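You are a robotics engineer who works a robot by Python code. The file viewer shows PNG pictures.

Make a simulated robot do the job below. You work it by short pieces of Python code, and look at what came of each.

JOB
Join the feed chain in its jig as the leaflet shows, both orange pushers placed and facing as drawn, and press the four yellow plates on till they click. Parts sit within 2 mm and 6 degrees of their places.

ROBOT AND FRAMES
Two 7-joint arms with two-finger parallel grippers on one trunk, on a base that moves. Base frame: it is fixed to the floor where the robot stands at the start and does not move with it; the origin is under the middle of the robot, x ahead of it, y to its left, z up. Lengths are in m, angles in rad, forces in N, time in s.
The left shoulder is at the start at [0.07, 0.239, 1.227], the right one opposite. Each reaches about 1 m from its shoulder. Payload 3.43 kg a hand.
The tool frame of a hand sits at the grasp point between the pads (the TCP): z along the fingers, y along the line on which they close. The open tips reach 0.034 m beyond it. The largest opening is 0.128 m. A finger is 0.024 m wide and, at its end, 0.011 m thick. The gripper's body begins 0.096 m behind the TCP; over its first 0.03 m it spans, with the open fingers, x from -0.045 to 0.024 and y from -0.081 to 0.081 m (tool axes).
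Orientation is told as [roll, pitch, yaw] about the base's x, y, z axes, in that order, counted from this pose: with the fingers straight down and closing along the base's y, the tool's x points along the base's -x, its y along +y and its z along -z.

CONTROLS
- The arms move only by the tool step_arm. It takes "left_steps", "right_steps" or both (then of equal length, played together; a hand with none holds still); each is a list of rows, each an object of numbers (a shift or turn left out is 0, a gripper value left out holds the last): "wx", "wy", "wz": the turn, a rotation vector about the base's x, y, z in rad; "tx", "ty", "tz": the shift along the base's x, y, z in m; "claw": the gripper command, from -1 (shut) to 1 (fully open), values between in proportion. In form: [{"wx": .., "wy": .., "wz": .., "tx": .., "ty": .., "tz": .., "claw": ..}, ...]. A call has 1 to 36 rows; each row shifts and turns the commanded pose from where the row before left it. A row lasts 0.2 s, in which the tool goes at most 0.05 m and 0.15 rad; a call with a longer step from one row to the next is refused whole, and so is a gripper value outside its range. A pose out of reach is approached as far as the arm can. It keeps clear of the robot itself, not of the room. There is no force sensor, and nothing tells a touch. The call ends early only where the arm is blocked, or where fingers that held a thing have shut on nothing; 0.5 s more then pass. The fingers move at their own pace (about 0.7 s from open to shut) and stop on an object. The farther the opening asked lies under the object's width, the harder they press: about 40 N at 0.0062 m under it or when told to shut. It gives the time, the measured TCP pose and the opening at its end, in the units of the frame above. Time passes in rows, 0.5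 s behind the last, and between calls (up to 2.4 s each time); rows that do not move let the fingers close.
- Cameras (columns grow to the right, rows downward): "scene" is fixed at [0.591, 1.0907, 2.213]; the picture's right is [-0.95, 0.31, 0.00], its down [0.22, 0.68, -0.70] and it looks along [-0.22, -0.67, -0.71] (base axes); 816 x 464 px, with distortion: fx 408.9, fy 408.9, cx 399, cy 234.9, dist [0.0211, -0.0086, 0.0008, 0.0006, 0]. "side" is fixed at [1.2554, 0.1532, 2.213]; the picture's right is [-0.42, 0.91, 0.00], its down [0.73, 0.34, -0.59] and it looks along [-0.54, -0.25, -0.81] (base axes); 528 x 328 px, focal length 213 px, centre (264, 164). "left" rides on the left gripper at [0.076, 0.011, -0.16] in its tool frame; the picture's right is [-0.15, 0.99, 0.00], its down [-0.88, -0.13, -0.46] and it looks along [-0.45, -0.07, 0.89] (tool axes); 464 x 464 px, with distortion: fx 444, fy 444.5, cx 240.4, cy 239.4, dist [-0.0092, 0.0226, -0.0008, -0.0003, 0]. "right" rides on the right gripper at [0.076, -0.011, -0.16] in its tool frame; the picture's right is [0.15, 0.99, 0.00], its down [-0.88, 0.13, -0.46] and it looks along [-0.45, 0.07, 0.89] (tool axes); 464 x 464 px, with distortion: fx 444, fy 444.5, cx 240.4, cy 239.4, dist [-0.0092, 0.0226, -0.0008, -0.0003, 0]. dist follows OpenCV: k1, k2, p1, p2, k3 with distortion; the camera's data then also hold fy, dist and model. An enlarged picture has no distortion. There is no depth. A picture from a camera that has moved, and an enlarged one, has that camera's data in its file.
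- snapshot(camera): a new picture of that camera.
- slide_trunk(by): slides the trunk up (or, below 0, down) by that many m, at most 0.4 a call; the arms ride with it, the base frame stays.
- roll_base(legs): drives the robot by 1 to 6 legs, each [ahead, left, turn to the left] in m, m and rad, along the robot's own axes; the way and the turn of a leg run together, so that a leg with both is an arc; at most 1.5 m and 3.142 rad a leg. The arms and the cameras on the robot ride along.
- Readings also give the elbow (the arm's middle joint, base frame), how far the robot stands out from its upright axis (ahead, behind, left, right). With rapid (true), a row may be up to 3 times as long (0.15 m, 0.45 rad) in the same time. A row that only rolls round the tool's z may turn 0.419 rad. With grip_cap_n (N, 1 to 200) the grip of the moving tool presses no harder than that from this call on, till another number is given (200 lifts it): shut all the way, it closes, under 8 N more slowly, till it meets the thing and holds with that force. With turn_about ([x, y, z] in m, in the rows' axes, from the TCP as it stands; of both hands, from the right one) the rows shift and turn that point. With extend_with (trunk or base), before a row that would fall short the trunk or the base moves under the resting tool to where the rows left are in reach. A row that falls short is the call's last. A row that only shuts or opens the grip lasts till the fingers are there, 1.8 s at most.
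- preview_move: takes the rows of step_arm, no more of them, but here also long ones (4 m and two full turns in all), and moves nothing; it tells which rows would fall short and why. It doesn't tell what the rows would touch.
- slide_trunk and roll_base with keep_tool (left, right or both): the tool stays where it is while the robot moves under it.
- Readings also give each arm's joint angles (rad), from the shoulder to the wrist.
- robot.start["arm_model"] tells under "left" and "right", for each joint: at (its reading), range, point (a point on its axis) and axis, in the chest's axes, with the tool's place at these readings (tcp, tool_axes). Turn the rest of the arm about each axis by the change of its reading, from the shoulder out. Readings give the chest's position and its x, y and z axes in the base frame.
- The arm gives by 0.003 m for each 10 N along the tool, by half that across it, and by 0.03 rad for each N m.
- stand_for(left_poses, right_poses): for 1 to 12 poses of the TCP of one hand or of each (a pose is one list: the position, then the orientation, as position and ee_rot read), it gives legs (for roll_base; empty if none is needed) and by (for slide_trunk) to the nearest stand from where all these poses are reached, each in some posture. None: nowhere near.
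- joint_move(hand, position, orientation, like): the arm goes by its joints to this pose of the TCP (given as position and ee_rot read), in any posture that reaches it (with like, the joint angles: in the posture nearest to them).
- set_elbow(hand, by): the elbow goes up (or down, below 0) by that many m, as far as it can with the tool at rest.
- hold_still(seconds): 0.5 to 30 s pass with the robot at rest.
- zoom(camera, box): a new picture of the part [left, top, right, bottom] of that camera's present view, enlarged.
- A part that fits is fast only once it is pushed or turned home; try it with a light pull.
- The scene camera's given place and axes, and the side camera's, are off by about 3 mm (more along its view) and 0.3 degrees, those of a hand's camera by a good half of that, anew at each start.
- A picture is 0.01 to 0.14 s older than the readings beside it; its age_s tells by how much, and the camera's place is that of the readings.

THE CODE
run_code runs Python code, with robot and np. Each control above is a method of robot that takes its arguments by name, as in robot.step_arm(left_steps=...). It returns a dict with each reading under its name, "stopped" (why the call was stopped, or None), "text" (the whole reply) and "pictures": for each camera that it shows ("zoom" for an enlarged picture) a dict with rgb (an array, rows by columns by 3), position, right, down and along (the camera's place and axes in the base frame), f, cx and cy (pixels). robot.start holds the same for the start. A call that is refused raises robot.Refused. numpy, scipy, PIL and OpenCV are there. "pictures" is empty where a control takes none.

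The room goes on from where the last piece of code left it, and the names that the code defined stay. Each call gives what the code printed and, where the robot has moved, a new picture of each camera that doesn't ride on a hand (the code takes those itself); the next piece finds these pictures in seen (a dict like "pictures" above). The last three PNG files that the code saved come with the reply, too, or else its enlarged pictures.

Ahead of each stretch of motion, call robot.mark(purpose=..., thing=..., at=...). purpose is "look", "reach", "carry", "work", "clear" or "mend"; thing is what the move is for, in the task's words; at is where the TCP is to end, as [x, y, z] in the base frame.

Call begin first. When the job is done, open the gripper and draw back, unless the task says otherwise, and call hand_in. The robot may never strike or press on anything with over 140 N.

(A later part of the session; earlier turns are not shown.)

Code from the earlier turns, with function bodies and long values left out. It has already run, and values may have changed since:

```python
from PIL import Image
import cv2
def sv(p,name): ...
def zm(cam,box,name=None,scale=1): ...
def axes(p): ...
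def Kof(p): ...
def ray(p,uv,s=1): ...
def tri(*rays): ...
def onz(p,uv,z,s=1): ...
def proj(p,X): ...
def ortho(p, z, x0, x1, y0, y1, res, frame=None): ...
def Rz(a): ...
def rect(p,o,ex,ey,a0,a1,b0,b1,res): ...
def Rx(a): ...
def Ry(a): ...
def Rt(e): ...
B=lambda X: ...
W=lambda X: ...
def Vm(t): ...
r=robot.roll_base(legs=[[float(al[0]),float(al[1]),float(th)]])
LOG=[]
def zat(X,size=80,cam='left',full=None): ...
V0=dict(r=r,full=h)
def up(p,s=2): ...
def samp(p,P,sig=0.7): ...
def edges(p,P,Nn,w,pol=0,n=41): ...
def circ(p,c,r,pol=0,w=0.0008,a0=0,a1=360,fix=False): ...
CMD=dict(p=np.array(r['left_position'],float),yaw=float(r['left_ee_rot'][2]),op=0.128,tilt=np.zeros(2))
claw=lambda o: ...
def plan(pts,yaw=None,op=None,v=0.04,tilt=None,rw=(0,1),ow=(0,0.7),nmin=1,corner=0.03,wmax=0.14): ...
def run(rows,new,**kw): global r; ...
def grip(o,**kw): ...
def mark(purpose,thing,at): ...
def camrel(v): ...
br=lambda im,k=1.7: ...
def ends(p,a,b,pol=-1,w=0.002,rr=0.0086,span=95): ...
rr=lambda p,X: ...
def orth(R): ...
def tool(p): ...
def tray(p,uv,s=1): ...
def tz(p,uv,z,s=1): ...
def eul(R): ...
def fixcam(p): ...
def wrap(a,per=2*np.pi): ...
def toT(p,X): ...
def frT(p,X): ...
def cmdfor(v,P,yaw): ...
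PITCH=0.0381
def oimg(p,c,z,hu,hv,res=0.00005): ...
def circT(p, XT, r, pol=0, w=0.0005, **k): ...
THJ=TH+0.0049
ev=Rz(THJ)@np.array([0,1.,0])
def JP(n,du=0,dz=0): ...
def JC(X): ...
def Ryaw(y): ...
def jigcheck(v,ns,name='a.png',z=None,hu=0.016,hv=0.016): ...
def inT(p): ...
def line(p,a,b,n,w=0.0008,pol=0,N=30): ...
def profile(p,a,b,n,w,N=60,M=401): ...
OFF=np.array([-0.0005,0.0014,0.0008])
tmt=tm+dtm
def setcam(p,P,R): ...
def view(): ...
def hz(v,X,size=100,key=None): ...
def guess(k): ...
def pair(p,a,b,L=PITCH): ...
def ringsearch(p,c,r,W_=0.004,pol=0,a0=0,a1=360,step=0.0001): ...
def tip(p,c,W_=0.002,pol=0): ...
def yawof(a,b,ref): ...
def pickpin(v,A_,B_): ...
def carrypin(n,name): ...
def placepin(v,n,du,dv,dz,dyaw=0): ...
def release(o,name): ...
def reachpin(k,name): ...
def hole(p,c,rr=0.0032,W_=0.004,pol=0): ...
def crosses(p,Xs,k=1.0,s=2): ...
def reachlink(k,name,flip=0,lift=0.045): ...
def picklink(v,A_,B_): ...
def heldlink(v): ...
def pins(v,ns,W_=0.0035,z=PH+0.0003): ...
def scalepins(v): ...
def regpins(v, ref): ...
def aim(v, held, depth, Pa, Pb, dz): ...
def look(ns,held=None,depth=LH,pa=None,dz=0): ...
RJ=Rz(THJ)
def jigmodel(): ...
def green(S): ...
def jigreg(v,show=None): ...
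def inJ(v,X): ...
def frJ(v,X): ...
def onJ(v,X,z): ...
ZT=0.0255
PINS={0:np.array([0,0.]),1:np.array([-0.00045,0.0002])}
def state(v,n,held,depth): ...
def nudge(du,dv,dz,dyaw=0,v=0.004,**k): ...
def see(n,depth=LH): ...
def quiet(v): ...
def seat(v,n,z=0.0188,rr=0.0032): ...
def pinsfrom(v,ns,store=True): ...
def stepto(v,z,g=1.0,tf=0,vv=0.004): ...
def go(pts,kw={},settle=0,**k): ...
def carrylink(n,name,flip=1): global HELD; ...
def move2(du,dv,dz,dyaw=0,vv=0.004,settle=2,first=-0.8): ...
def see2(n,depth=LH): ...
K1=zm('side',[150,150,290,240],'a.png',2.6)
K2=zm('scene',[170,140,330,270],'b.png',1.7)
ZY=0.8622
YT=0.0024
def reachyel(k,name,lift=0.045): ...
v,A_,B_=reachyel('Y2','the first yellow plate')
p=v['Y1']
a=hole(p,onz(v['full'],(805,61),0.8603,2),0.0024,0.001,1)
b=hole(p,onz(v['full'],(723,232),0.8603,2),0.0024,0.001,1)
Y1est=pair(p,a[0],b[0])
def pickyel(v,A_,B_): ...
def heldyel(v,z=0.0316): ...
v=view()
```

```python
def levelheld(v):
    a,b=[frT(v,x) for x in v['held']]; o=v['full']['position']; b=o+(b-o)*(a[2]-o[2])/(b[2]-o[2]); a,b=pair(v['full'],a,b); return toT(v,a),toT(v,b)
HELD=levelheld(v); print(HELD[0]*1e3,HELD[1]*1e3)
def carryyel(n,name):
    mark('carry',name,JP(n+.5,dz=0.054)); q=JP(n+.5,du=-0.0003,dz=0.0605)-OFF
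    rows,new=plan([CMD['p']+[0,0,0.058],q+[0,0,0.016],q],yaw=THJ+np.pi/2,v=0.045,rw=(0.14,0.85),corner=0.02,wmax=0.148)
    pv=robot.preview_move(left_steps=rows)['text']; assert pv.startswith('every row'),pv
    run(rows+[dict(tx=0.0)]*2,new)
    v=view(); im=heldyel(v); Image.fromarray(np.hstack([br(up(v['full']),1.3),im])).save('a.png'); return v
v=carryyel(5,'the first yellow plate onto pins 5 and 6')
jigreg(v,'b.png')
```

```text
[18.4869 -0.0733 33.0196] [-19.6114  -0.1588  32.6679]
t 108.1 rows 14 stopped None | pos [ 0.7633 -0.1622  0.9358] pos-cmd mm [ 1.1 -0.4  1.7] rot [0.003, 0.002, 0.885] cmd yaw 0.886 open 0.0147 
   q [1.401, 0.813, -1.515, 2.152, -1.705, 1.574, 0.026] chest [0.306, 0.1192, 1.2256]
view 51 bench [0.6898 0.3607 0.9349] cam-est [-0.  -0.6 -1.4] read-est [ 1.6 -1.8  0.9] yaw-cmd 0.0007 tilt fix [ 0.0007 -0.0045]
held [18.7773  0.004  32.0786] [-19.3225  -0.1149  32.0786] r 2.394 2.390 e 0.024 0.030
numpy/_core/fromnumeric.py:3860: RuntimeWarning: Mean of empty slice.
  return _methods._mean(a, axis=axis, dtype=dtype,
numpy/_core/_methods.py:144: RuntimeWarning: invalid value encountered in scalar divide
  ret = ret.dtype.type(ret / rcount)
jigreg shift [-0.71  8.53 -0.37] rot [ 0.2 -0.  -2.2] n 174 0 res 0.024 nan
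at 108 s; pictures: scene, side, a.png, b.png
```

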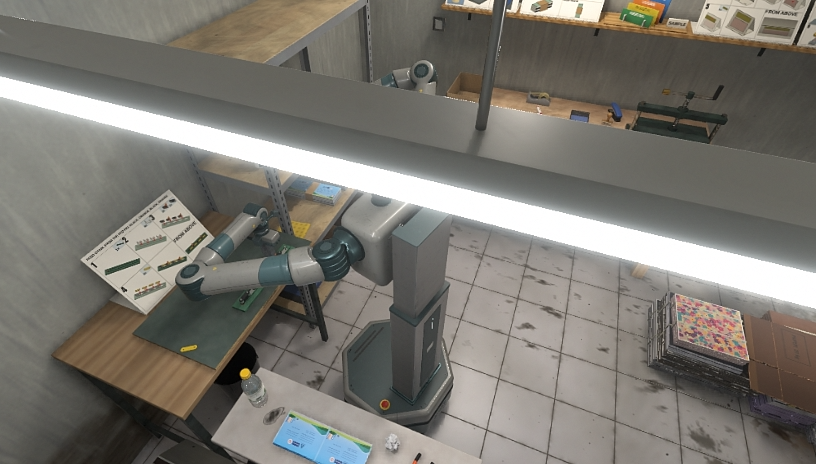

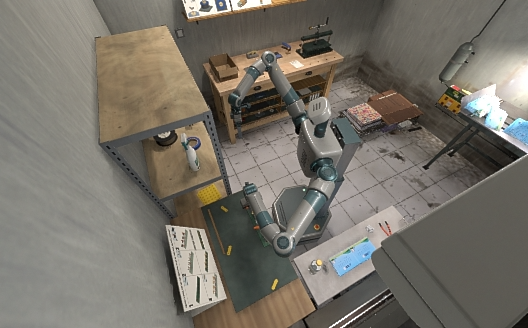

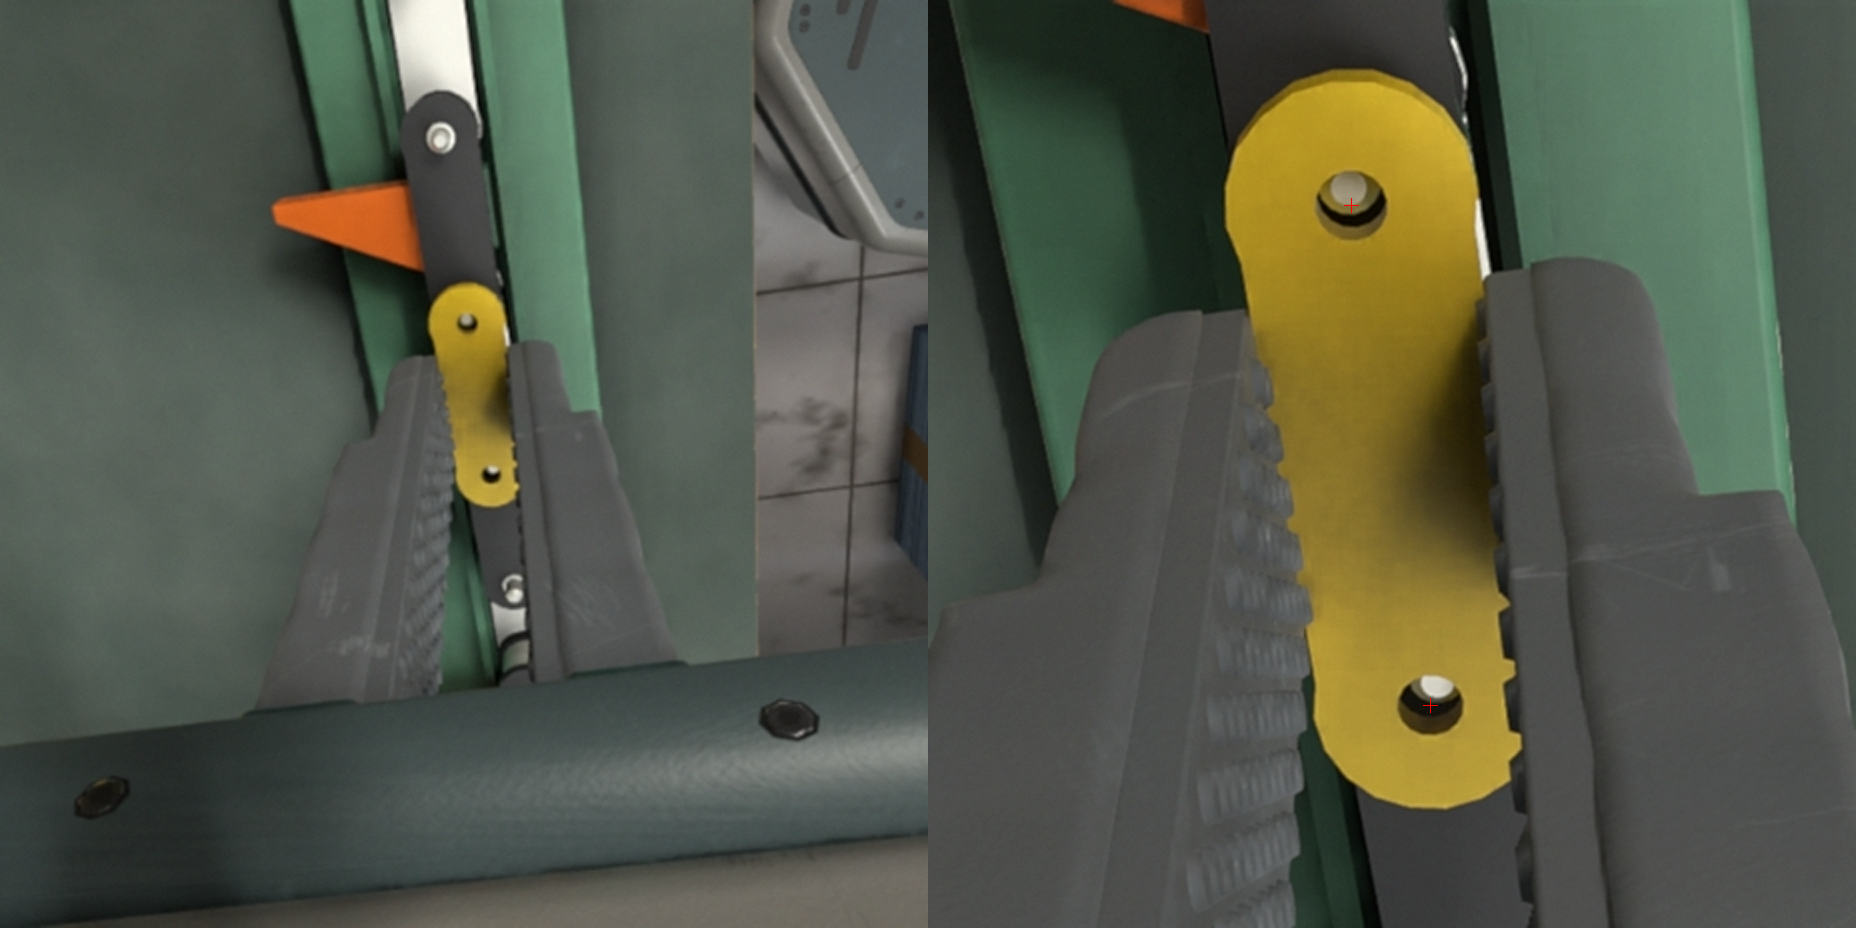

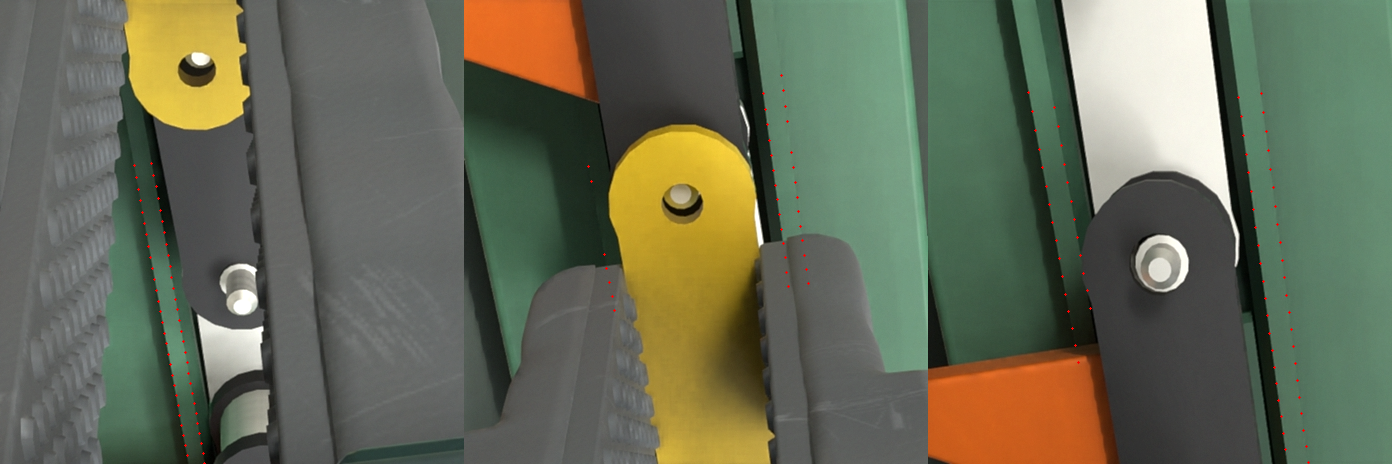

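```python
def pinsY(v,ns,W_=0.002,z=0.8995,guess_=None):
    out={};ims=[]
    for n in ns:
        g=JP(n,du=PINS[n][0]-0.0005)+PINS[n][1]*ev; g[2]=z
        if guess_ is not None: g=guess_[n]
        p=hz(v,g,78,'pin%d'%n); t=tip(p,g,W_); good=abs(t[1]-0.00121)<0.00007 and t[2]<0.04
        print('pin',n,((JC(t[0])+[0,n*PITCH,0])*1e3).round(2),'r %.3f e %.3f'%(t[1]*1e3,t[2]),good)
        if good: out[n]=t[0]
        ims.append(crosses(p,[t[0]],1.1,2)[232:696,232:696])
    v['pins']=out; return np.hstack(ims)
Image.fromarray(pinsY(v,(4,5,6,7))).save('b.png')
REF={n:JP(n,du=x[0],dz=ZT)+x[1]*ev for n,x in PINS.items()}
Q=regpins(v,REF)
o=v['full']['position']; REF=dict(Q); REF.update({n:o+(X-o)*(Q[n][2]-o[2])/(X[2]-o[2]) for n,X in v['pins'].items()})
q,y=aim(v,HELD,YT,REF[5],REF[6],0)
print([frT(v,x)[2] for x in HELD])
qq=inT(v['part']); print(profile(qq,[.0125,0,.0316],[.015,0,.0316],[0,1,0],0.011,M=881))
```

```text
pin 4 [-1.12  0.69 25.1 ] r 1.226 e 0.018 True
pin 5 [-0.67  0.52 25.1 ] r 1.122 e 0.054 False
pin 6 [-0.23 -0.04 25.1 ] r 1.224 e 0.011 True
pin 7 [-0.62 -0.03 25.1 ] r 1.211 e 0.006 True
reg res [0.0105 0.0317 0.0212] tip z 0.8996
error to pins u,v,z mm [-0.3222 -0.5087 -0.0387] yaw 0.0214 spacing 38.12
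[np.float64(0.9019438808187918), np.float64(0.9021648146048313)]
[(-9.9, 34), (-8.4, -31), (-8.0, 570), (-7.6, -27), (8.02, 716), (8.65, -1152), (9.52, 155), (10.88, 321)]
at 108 s; pictures: b.png
```

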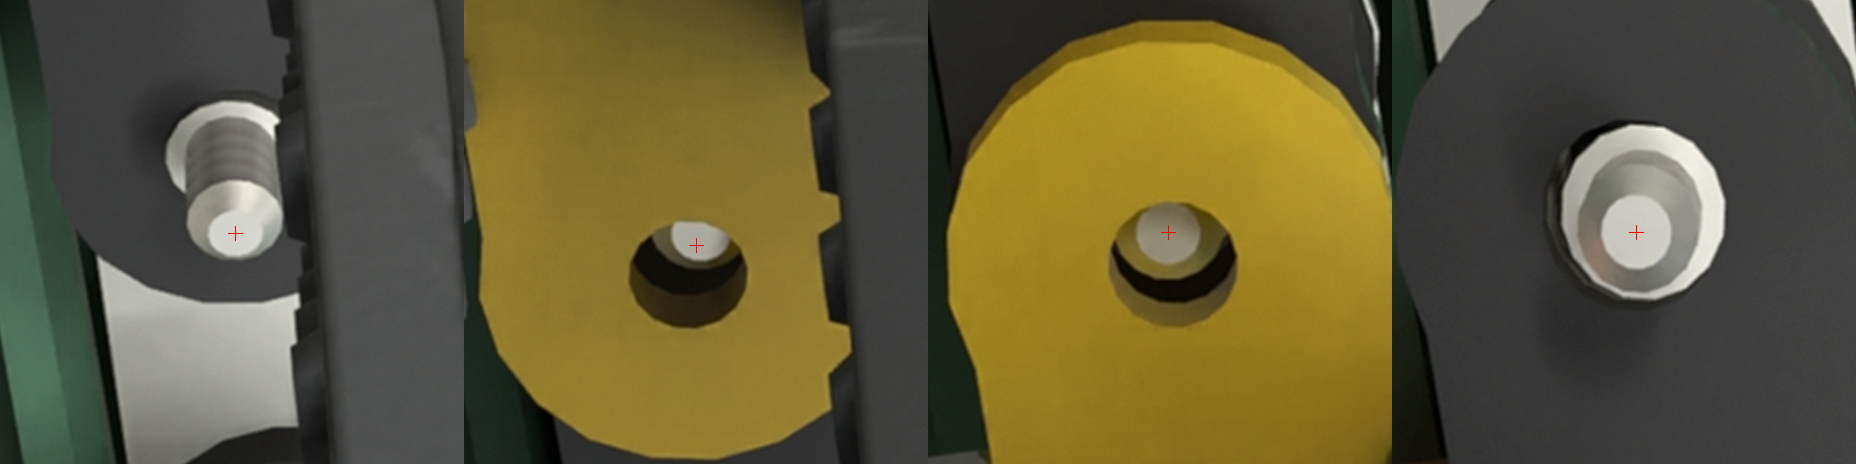

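```python
def seeY(n,dz_guess=0,W_=0.002,name='b.png'):
    global REF
    v=view(); ns=[k for k in (n-1,n,n+1,n+2) if 0<=k<=8]
    o=v['full']['position']; g={k:REF[k]+[0,0,dz_guess*1e-3] for k in ns}
    Image.fromarray(pinsY(v,ns,W_,guess_=g)).save(name)
    Q=regpins(v,REF); REF=dict(Q); REF.update({k:o+(X-o)*(Q[k][2]-o[2])/(X[2]-o[2]) for k,X in v['pins'].items()}); v['REF']=dict(REF)
    aim(v,HELD,YT,REF[n],REF[n+1],0)
    Image.fromarray(heldyel(v)).save('a.png')
    return v
def rowsto(seq,**kw):
    rows=[];p=CMD['p'].copy();yw=CMD['yaw']
    for du,dv,dz,dy in seq:
        d=RJ@np.array([du,dv,dz])*1e-3; p=p+d; yw+=dy; rows.append(dict(tx=float(d[0]),ty=float(d[1]),tz=float(d[2]),wz=float(dy)))
    return run(rows,dict(p=p,yaw=yw),**kw)
Z0=(0,0,0,0)
rowsto([(-0.3,-0.5,0,0.021),(0,0,-1,0),(0,0,-2,0),Z0,Z0])
v=seeY(5)
```

```text
t 109.2 rows 5 stopped None | pos [ 0.7629 -0.1608  0.9328] pos-cmd mm [1.3 1.2 1.7] rot [0.001, 0.002, 0.905] cmd yaw 0.907 open 0.0147 
   q [1.398, 0.81, -1.517, 2.152, -1.71, 1.574, 0.047] chest [0.3062, 0.1192, 1.2256]
view 52 bench [0.6895 0.3602 0.9319] cam-est [0.7 0.7 0. ] read-est [ 1.8 -0.2  0.9] yaw-cmd -0.0021 tilt fix [ 0.0004 -0.0027]
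pin 4 [-0.99  0.01 25.22] r 1.221 e 0.013 True
pin 5 [-0.76 -0.47 25.22] r 1.210 e 0.011 True
pin 6 [-0.1  -0.39 25.22] r 1.205 e 0.008 True
pin 7 [-0.33 -0.28 25.22] r 1.207 e 0.007 True
reg res [0.0301 0.0587 0.0824 0.0456] tip z 0.8990
error to pins u,v,z mm [ 0.1623 -0.1822  2.3648] yaw 0.0010 spacing 38.14
held [18.7619 -0.0035 32.145 ] [-19.3379  -0.1366  32.145 ] r 2.395 2.384 e 0.024 0.028
at 109 s; pictures: scene, side, b.png, a.png
```

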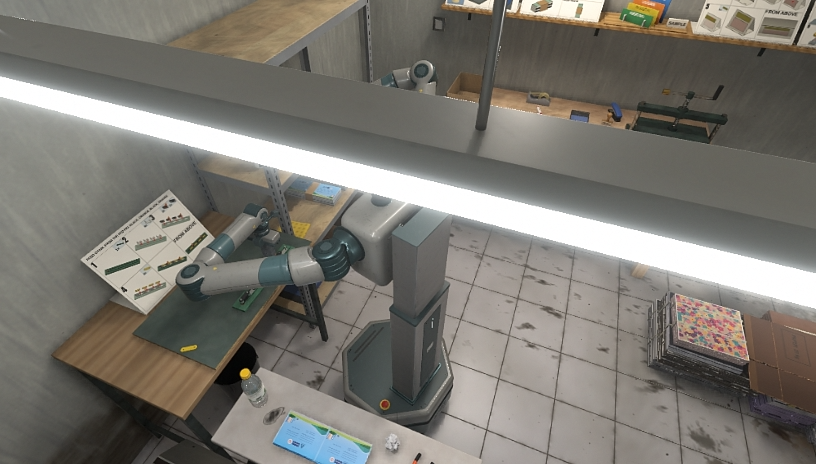

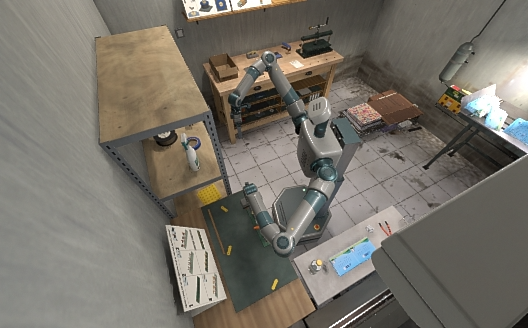

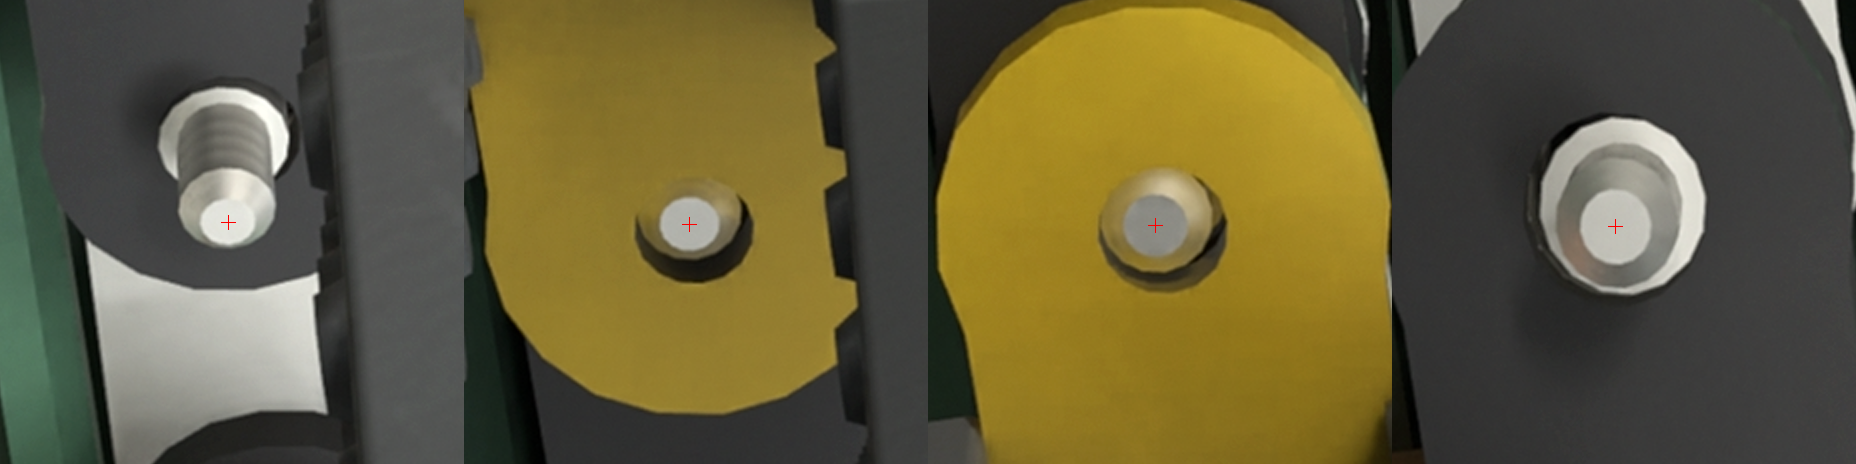

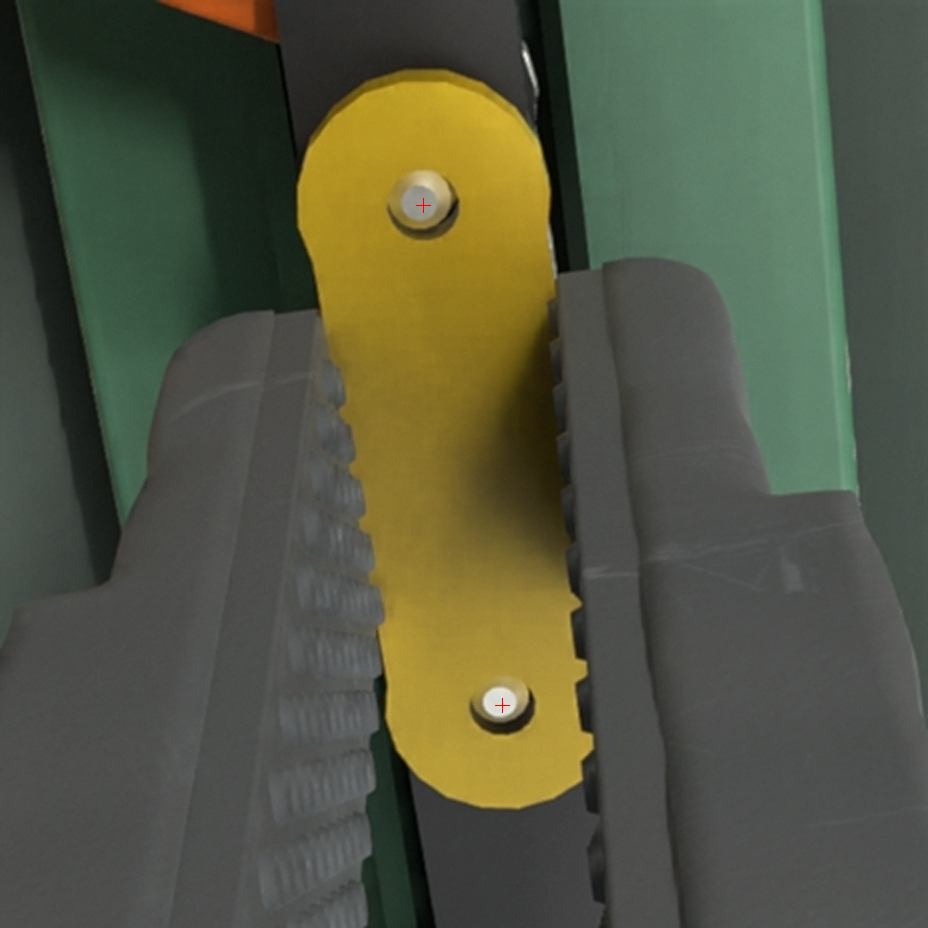

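```python
def seeY(n,depth_guess,W_=0.0022,name='b.png'):
    global REF,HELD
    v=view(); ns=[k for k in (n-1,n,n+1,n+2) if 0<=k<=8]
    c=frT(v,(HELD[0]+HELD[1])/2)+[0,0,depth_guess*1e-3-YT]; sh=c-(REF[n]+REF[n+1])/2
    im1=pinsY(v,ns,W_,guess_={k:REF[k]+sh for k in ns}); Image.fromarray(im1).save(name)
    o=v['full']['position']; Q=regpins(v,REF); REF=dict(Q); REF.update({k:o+(X-o)*(Q[k][2]-o[2])/(X[2]-o[2]) for k,X in v['pins'].items()}); v['REF']=dict(REF)
    aim(v,HELD,YT,REF[n],REF[n+1],0)
    Image.fromarray(heldyel(v)).save('a.png')
    return v
mark('work','the first yellow plate, pressed on till it clicks',JP(5.5,dz=0.054))
rowsto([(0.1,-0.1,-2.3,0),(0,0,-2.3,0),(0,0,-2.3,0),(0,0,-2.3,0),Z0,Z0])
print(r['text'][-300:])
v=seeY(5,4.5)
```

```text
t 110.5 rows 6 stopped None | pos [ 0.7638 -0.1607  0.9293] pos-cmd mm [2.2 1.4 7.4] rot [0.0, 0.004, 0.905] cmd yaw 0.907 open 0.0147 
   q [1.389, 0.81, -1.517, 2.147, -1.721, 1.569, 0.044] chest [0.3056, 0.1208, 1.2265]
out the tool's z of: [2.967, -2.967]
trunk travel left (down, up): [-0.707, 0.233]
robot x, y, heading: [0.3074, 0.1256, -0.947]
stands out: [0.567, 0.299, 0.597, 0.613]
chest position: [0.3056, 0.1208, 1.2265]
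chest axes: [[0.5841, -0.8117, -0.0023], [0.8117, 0.5841, 0.0005], [0.001, -0.0022, 1.0]]
view 53 bench [0.6896 0.3601 0.9227] cam-est [-0.4 -1.1  6. ] read-est [2.7 0.  6.6] yaw-cmd -0.0020 tilt fix [ 0.0033 -0.0025]
pin 4 [-0.99  1.34 17.55] r 1.224 e 0.017 True
pin 5 [-0.68  0.38 17.55] r 1.217 e 0.009 True
pin 6 [-0.09  0.18 17.55] r 1.217 e 0.012 True
pin 7 [-0.32  0.14 17.55] r 1.215 e 0.007 True
reg res [0.0891 0.1063 0.0759 0.0787] tip z 0.8929
error to pins u,v,z mm [-0.0453  0.0901  5.4166] yaw -0.0014 spacing 38.12
held [16.6376 -0.6945 36.3212] [-21.461   -0.3613  36.3212] r 2.419 2.387 e 0.061 0.036
at 111 s; pictures: scene, side, b.png, a.png
```

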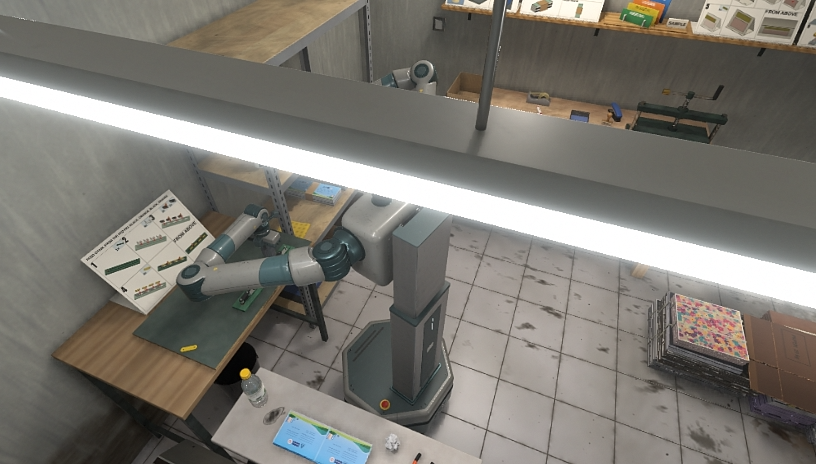

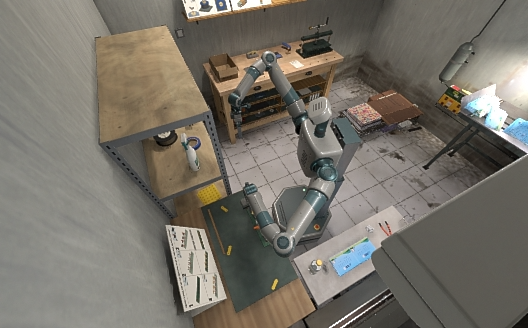

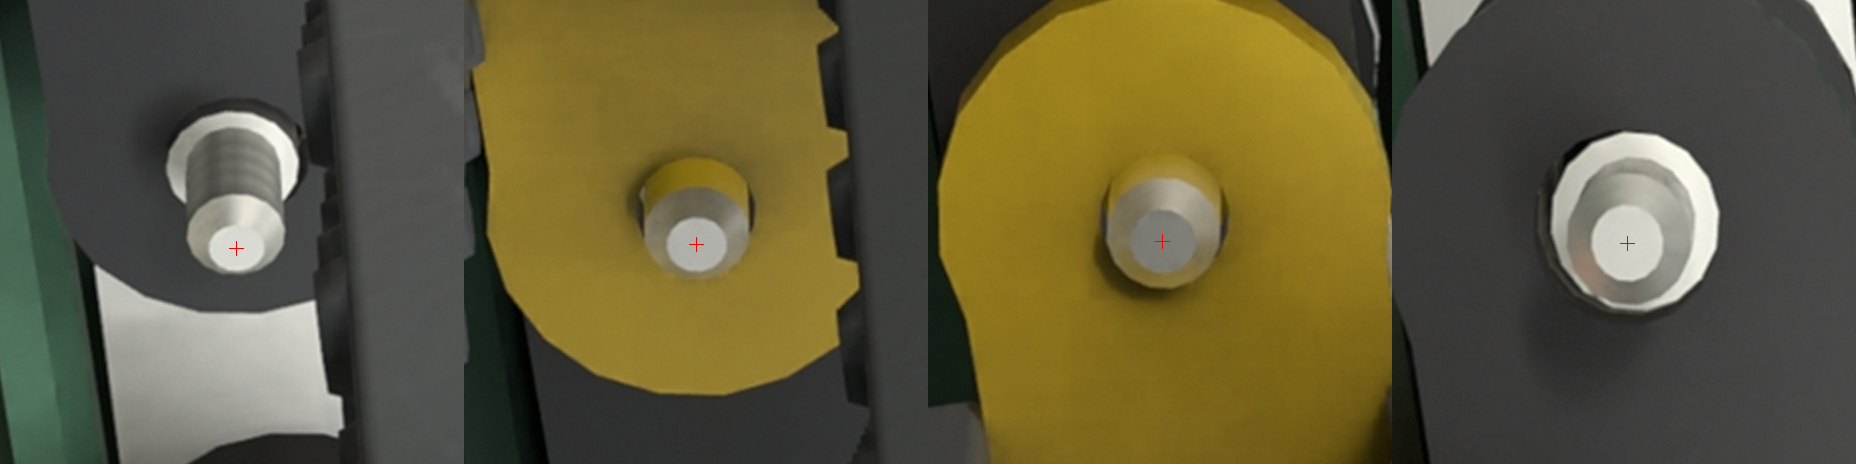

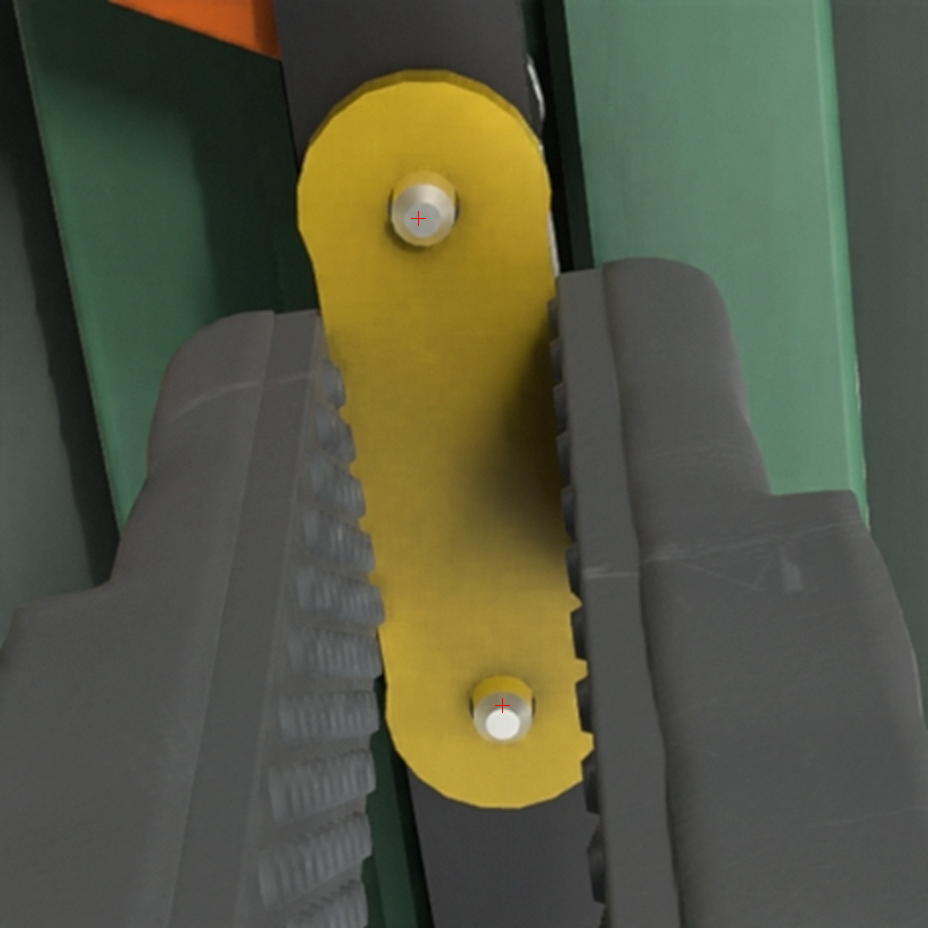

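```python
def tipsT(v,ref,ns):
    # pin tips in the tool frame, on the plane where they were in view ref
    out={};ims=[]
    for k in ns:
        X=toT(ref,ref['REF'][k]); p=hz(v,frT(v,X),78); q=inT(p); t=tip(q,X,0.002); out[k]=t[0]
        print('pin',k,'moved in the hand view by',((t[0]-X)*1e3).round(2)[:2],'= rise of hand over it %.2f'%((t[0]-X)[0]*1e3/((tmt[0]-X[0])/(X[2]-tmt[2]))),'r %.3f e %.3f'%(t[1]*1e3,t[2]))
        ims.append(crosses(q,[X],1.1,2)[232:696,232:696])
    Image.fromarray(np.hstack(ims)).save('b.png'); return out
VPR=v
mark('work','the first yellow plate, light pull to check the click',JP(5.5,dz=0.056))
rowsto([(0,0,3,0),(0,0,3,0),(0,0,2.4,0),Z0,Z0])
v=view(); tipsT(v,VPR,(4,5,6,7)); p=hz(v,frT(v,[0,0,.0316]),140); Image.fromarray(br(up(p),1.3)).save('a.png')
```

```text
t 111.6 rows 5 stopped None | pos [ 0.7627 -0.1614  0.9313] pos-cmd mm [1.1 0.7 1. ] rot [0.005, 0.004, 0.903] cmd yaw 0.907 open 0.0147 
   q [1.393, 0.812, -1.513, 2.149, -1.71, 1.573, 0.04] chest [0.307, 0.1194, 1.2266]
view 54 bench [0.6896 0.3601 0.9311] cam-est [ 1.   0.3 -0.5] read-est [ 1.6 -0.7  0.2] yaw-cmd -0.0038 tilt fix [ 0.0003 -0.0063]
pin 4 moved in the hand view by [1.92 0.41] = rise of hand over it 2.67 r 1.216 e 0.012
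pin 5 moved in the hand view by [-0.   -0.02] = rise of hand over it -0.00 r 1.218 e 0.009
pin 6 moved in the hand view by [ 0.02 -0.  ] = rise of hand over it 0.06 r 1.209 e 0.009
pin 7 moved in the hand view by [0.66 0.32] = rise of hand over it 5.97 r 1.201 e 0.008
at 112 s; pictures: scene, side, b.png, a.png
```

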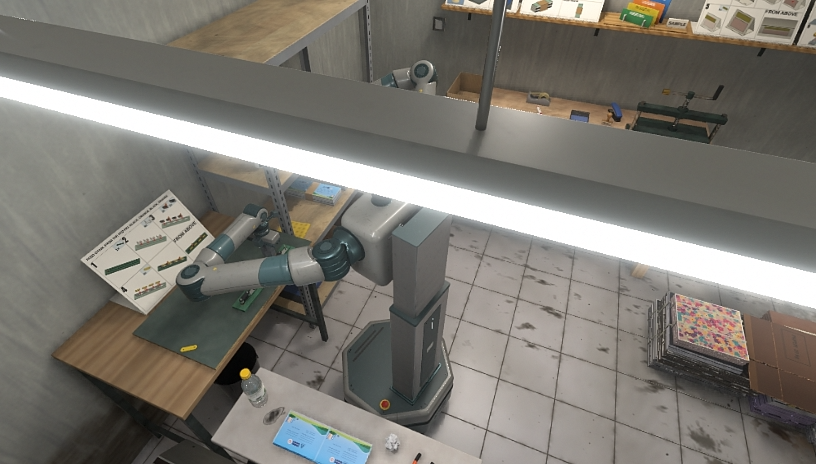

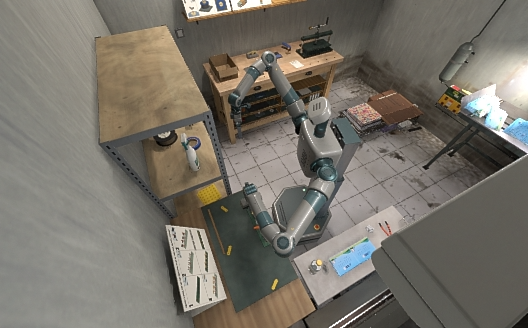

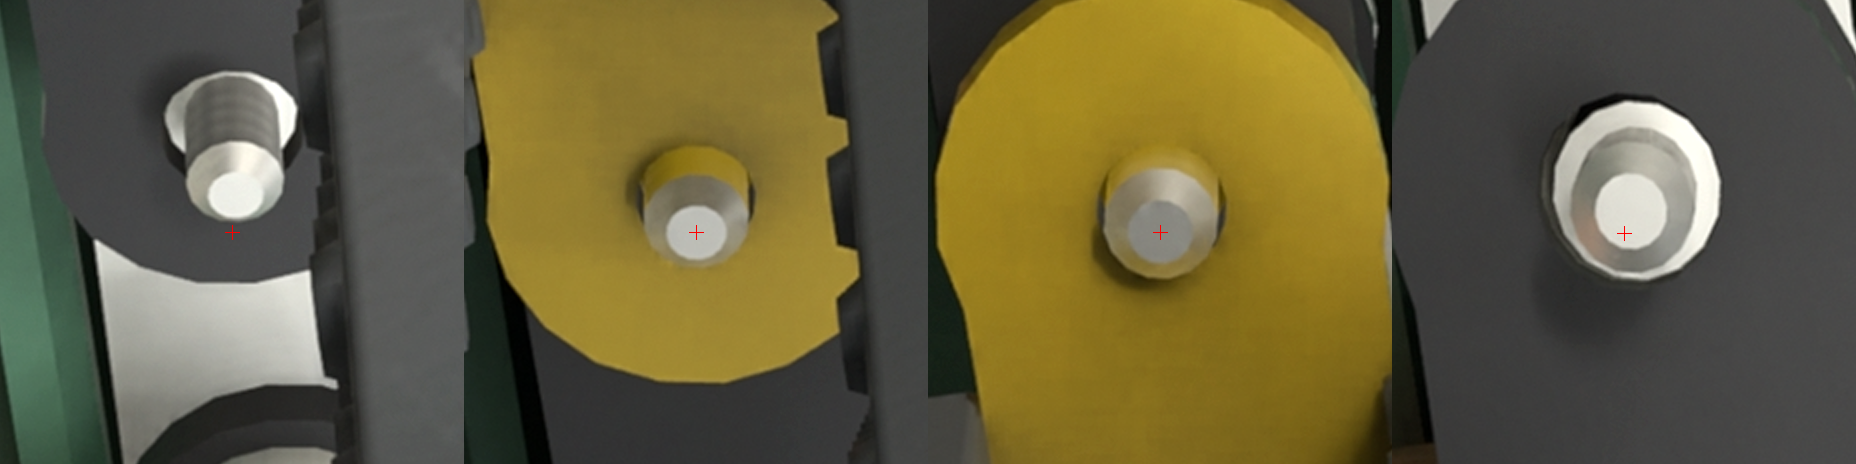

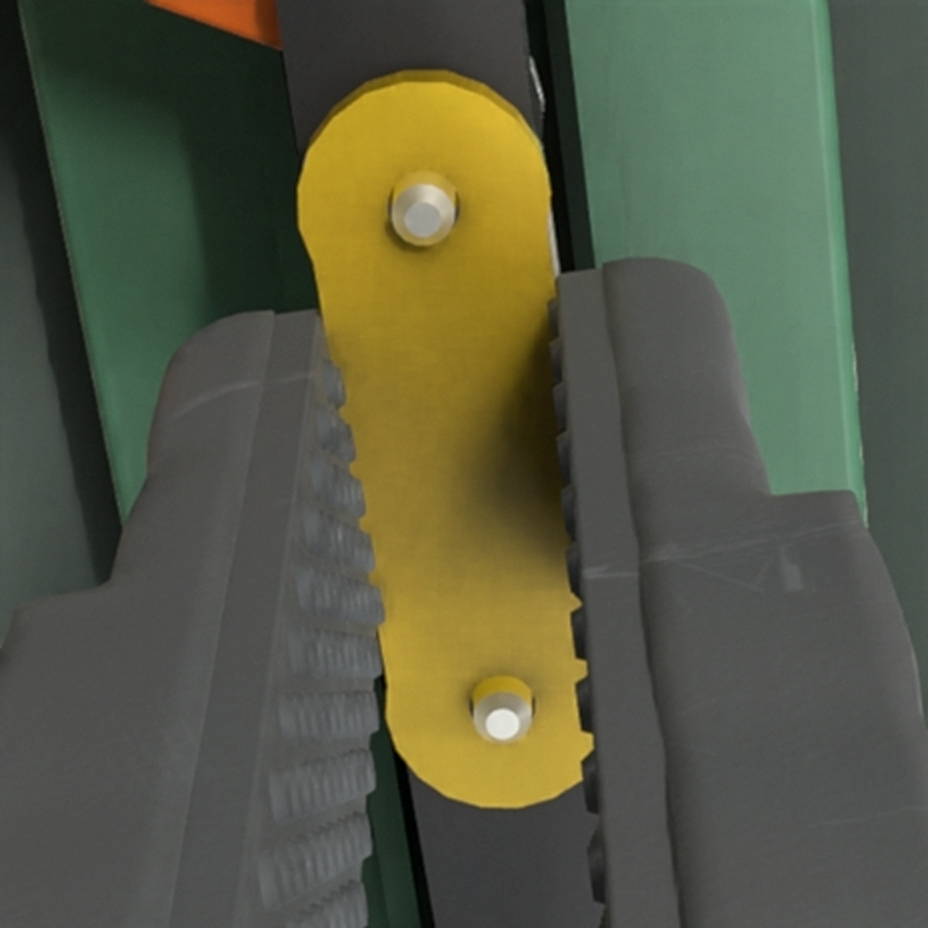

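```python
rowsto([(-0.1,-0.2,-1.6,0),(0,0,-1.8,0),Z0])
mark('clear','the first yellow plate',CMD['p']+OFF+[0,0,0.03]); grip(0.032)
def afterY(n):
    global REF
    v=view(); ns=[k for k in (n-1,n,n+1,n+2) if 0<=k<=8]
    c=frT(v,(HELD[0]+HELD[1])/2)+[0,0,0.006-YT]; sh=c-(REF[n]+REF[n+1])/2
    Image.fromarray(pinsY(v,ns,0.0022,guess_={k:REF[k]+sh for k in ns})).save('b.png')
    Image.fromarray(br(up(v['full']),1.3)).save('a.png'); return v
v=afterY(5); Q=regpins(v,REF)
```

```text
t 112.3 rows 3 stopped None | pos [ 0.7619 -0.1591  0.9298] pos-cmd mm [0.5 3.1 2.9] rot [0.003, 0.004, 0.903] cmd yaw 0.907 open 0.0147 
   q [1.389, 0.812, -1.515, 2.15, -1.719, 1.571, 0.044] chest [0.307, 0.1196, 1.2268]
t 112.9 rows 1 stopped None | pos [ 0.7627 -0.1591  0.93  ] pos-cmd mm [1.3 3.1 3.1] rot [0.002, 0.004, 0.914] cmd yaw 0.907 open 0.0316 
   q [1.388, 0.813, -1.515, 2.152, -1.721, 1.571, 0.052] chest [0.3073, 0.1196, 1.2266]
view 55 bench [0.6895 0.3599 0.9277] cam-est [2.1 0.1 0. ] read-est [1.8 1.7 2.3] yaw-cmd 0.0059 tilt fix [ 0.002  -0.0044]
pin 4 [-1.   -0.34 24.05] r 1.223 e 0.009 True
pin 5 [-0.66 -0.38 24.05] r 1.218 e 0.008 True
pin 6 [-0.11 -0.48 24.05] r 1.213 e 0.009 True
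pin 7 [-0.38 -0.74 24.05] r 1.213 e 0.006 True
reg res [0.3056 0.3572 0.2096 0.2612] tip z 0.8981
at 113 s; pictures: scene, side, b.png, a.png
```

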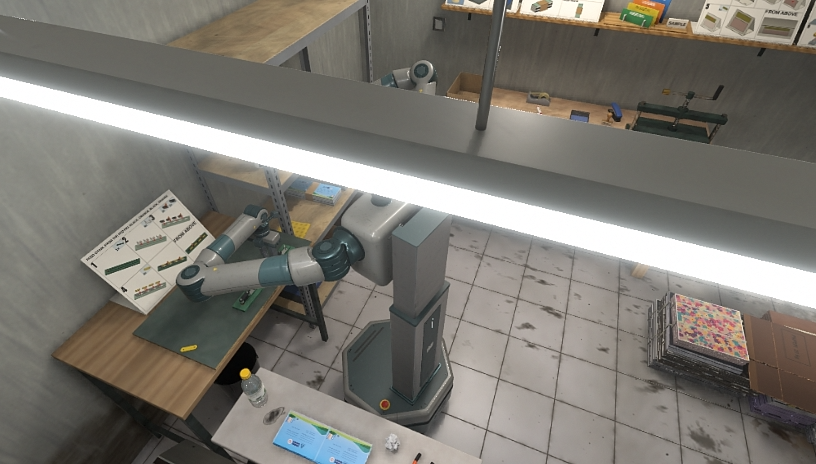

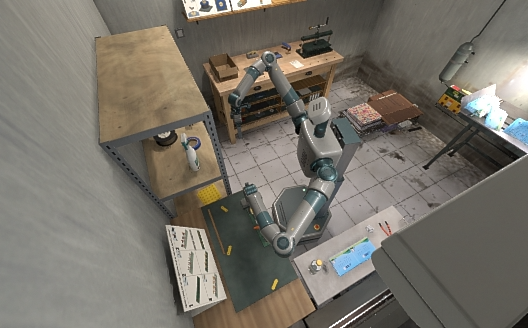

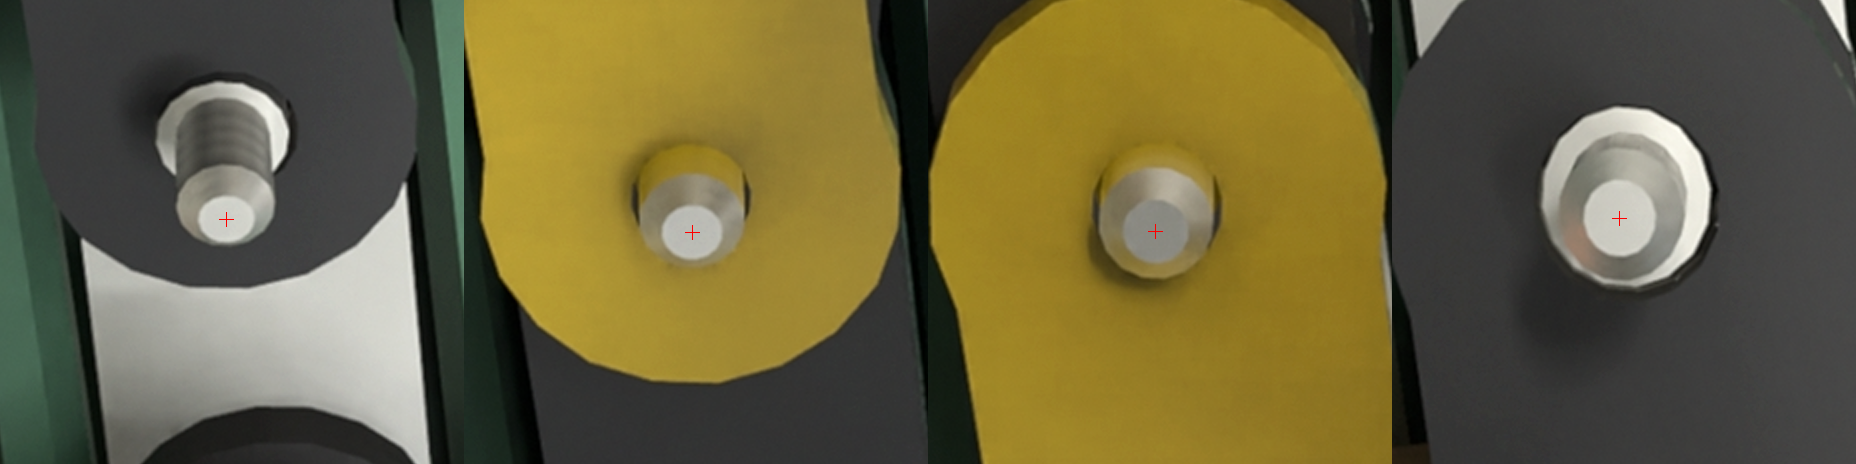

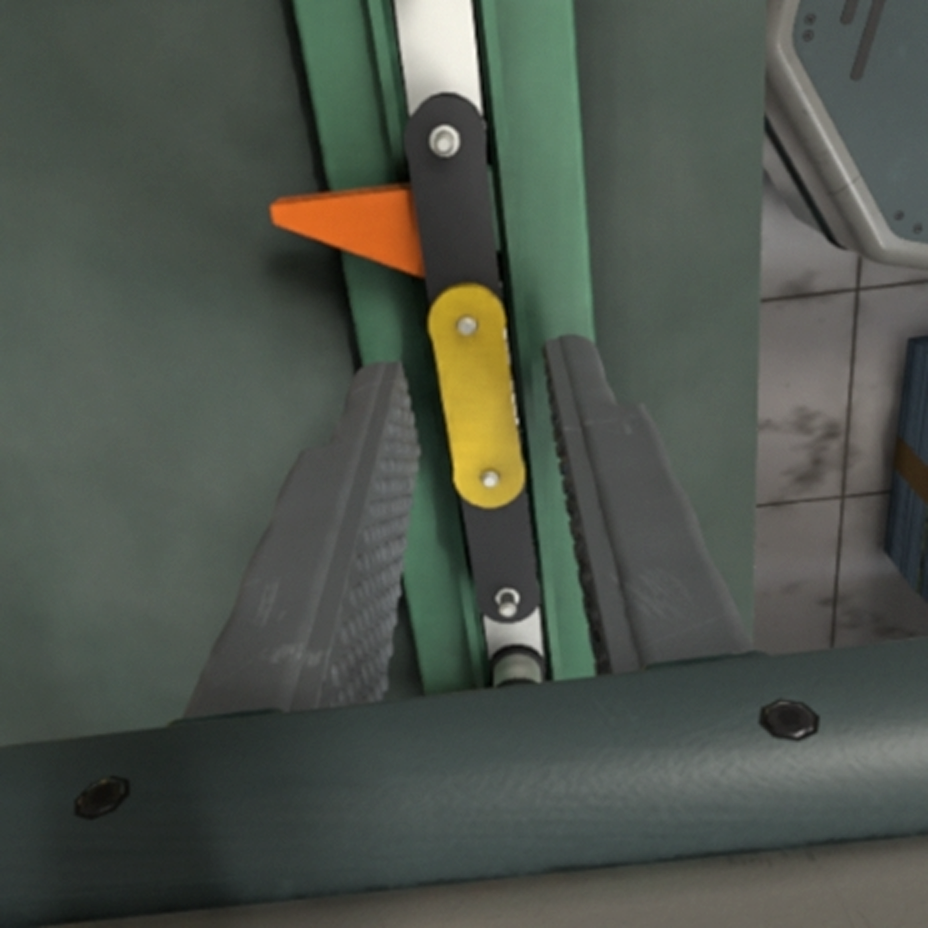

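```python
def vline(p,uvs,s=2):
    D=[B(ray(p,uv,s)[1])[:2] for uv in uvs]; D=[d/np.linalg.norm(d) for d in D]; print(D); return np.r_[B(p['position'])[:2],0],np.r_[np.mean(D,0),0]
print('rear edge',tri(vline(LOG[14]['full'],[(95,720),(155,645)]),vline(V0['full'],[(0,330),(118,258)])))
print('mat edge',B(onz(LOG[14]['full'],(100,500),0.8595,2)),B(onz(V0['full'],(300,535),0.8595,2)))
print(guess('Y1'),B(guess('Y1')[0]))
```

```text
[array([ 0.7631, -0.6463]), array([ 0.7781, -0.6281])]
[array([ 0.1079, -0.9942]), array([ 0.1128, -0.9936])]
rear edge (array([0.7965, 0.1448, 0.    ]), [3.627553742038825e-05, 4.92163589939712e-05])
mat edge [0.7203 0.1672 0.8595] [0.9601 0.1698 0.8595]
(array([ 0.8175, -0.3483,  0.8592]), np.float64(-0.2034403072401869)) [0.8523 0.2512 0.8592]
at 113 s; pictures: none, as the robot has not moved
```

```python
ims=[]
for cam,sz in (('scene',42),('side',26)):
    p=zat(frT(v,[0.06,0.011,-0.16]),sz,cam); s=1.15 if cam=='scene' else 1.61
    # fixed camera offset from a known point of the hand frame
    im=br(cv2.resize(p['rgb'],None,fx=s,fy=s,interpolation=cv2.INTER_CUBIC),1.4).copy()
    for X in ([0.076,0.011,-0.16],[0.096,0.011,-0.16],[0.076,0.031,-0.16],[0.076,0.011,-0.18]):
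        uv=proj(p,frT(v,X))[0]*s; cv2.circle(im,(int(uv[0]),int(uv[1])),3,(255,0,0),-1); print(cam,X,uv)
    ims.append(im[:527])
Image.fromarray(np.hstack(ims)).save('a.png')
PR=np.array(r['right_position']);RR=Rt(r['right_ee_rot']); ims=[]
for cam,sz in (('side',30),):
    p=zat(PR+RR@np.array([0.04,-0.011,-0.16]),sz,cam); Image.fromarray(br(up(p),1.3)).save('b.png')
```

```text
scene [0.076, 0.011, -0.16] [508.4289 216.9432]
scene [0.096, 0.011, -0.16] [556.4484 159.5604]
scene [0.076, 0.031, -0.16] [586.2784 237.3294]
scene [0.076, 0.011, -0.18] [487.966  151.1674]
side [0.076, 0.011, -0.16] [395.8512 211.0375]
side [0.096, 0.011, -0.16] [360.2959 146.113 ]
side [0.076, 0.031, -0.16] [472.419  176.7785]
side [0.076, 0.011, -0.18] [390.1818 168.1274]
at 113 s; pictures: a.png, b.png
```

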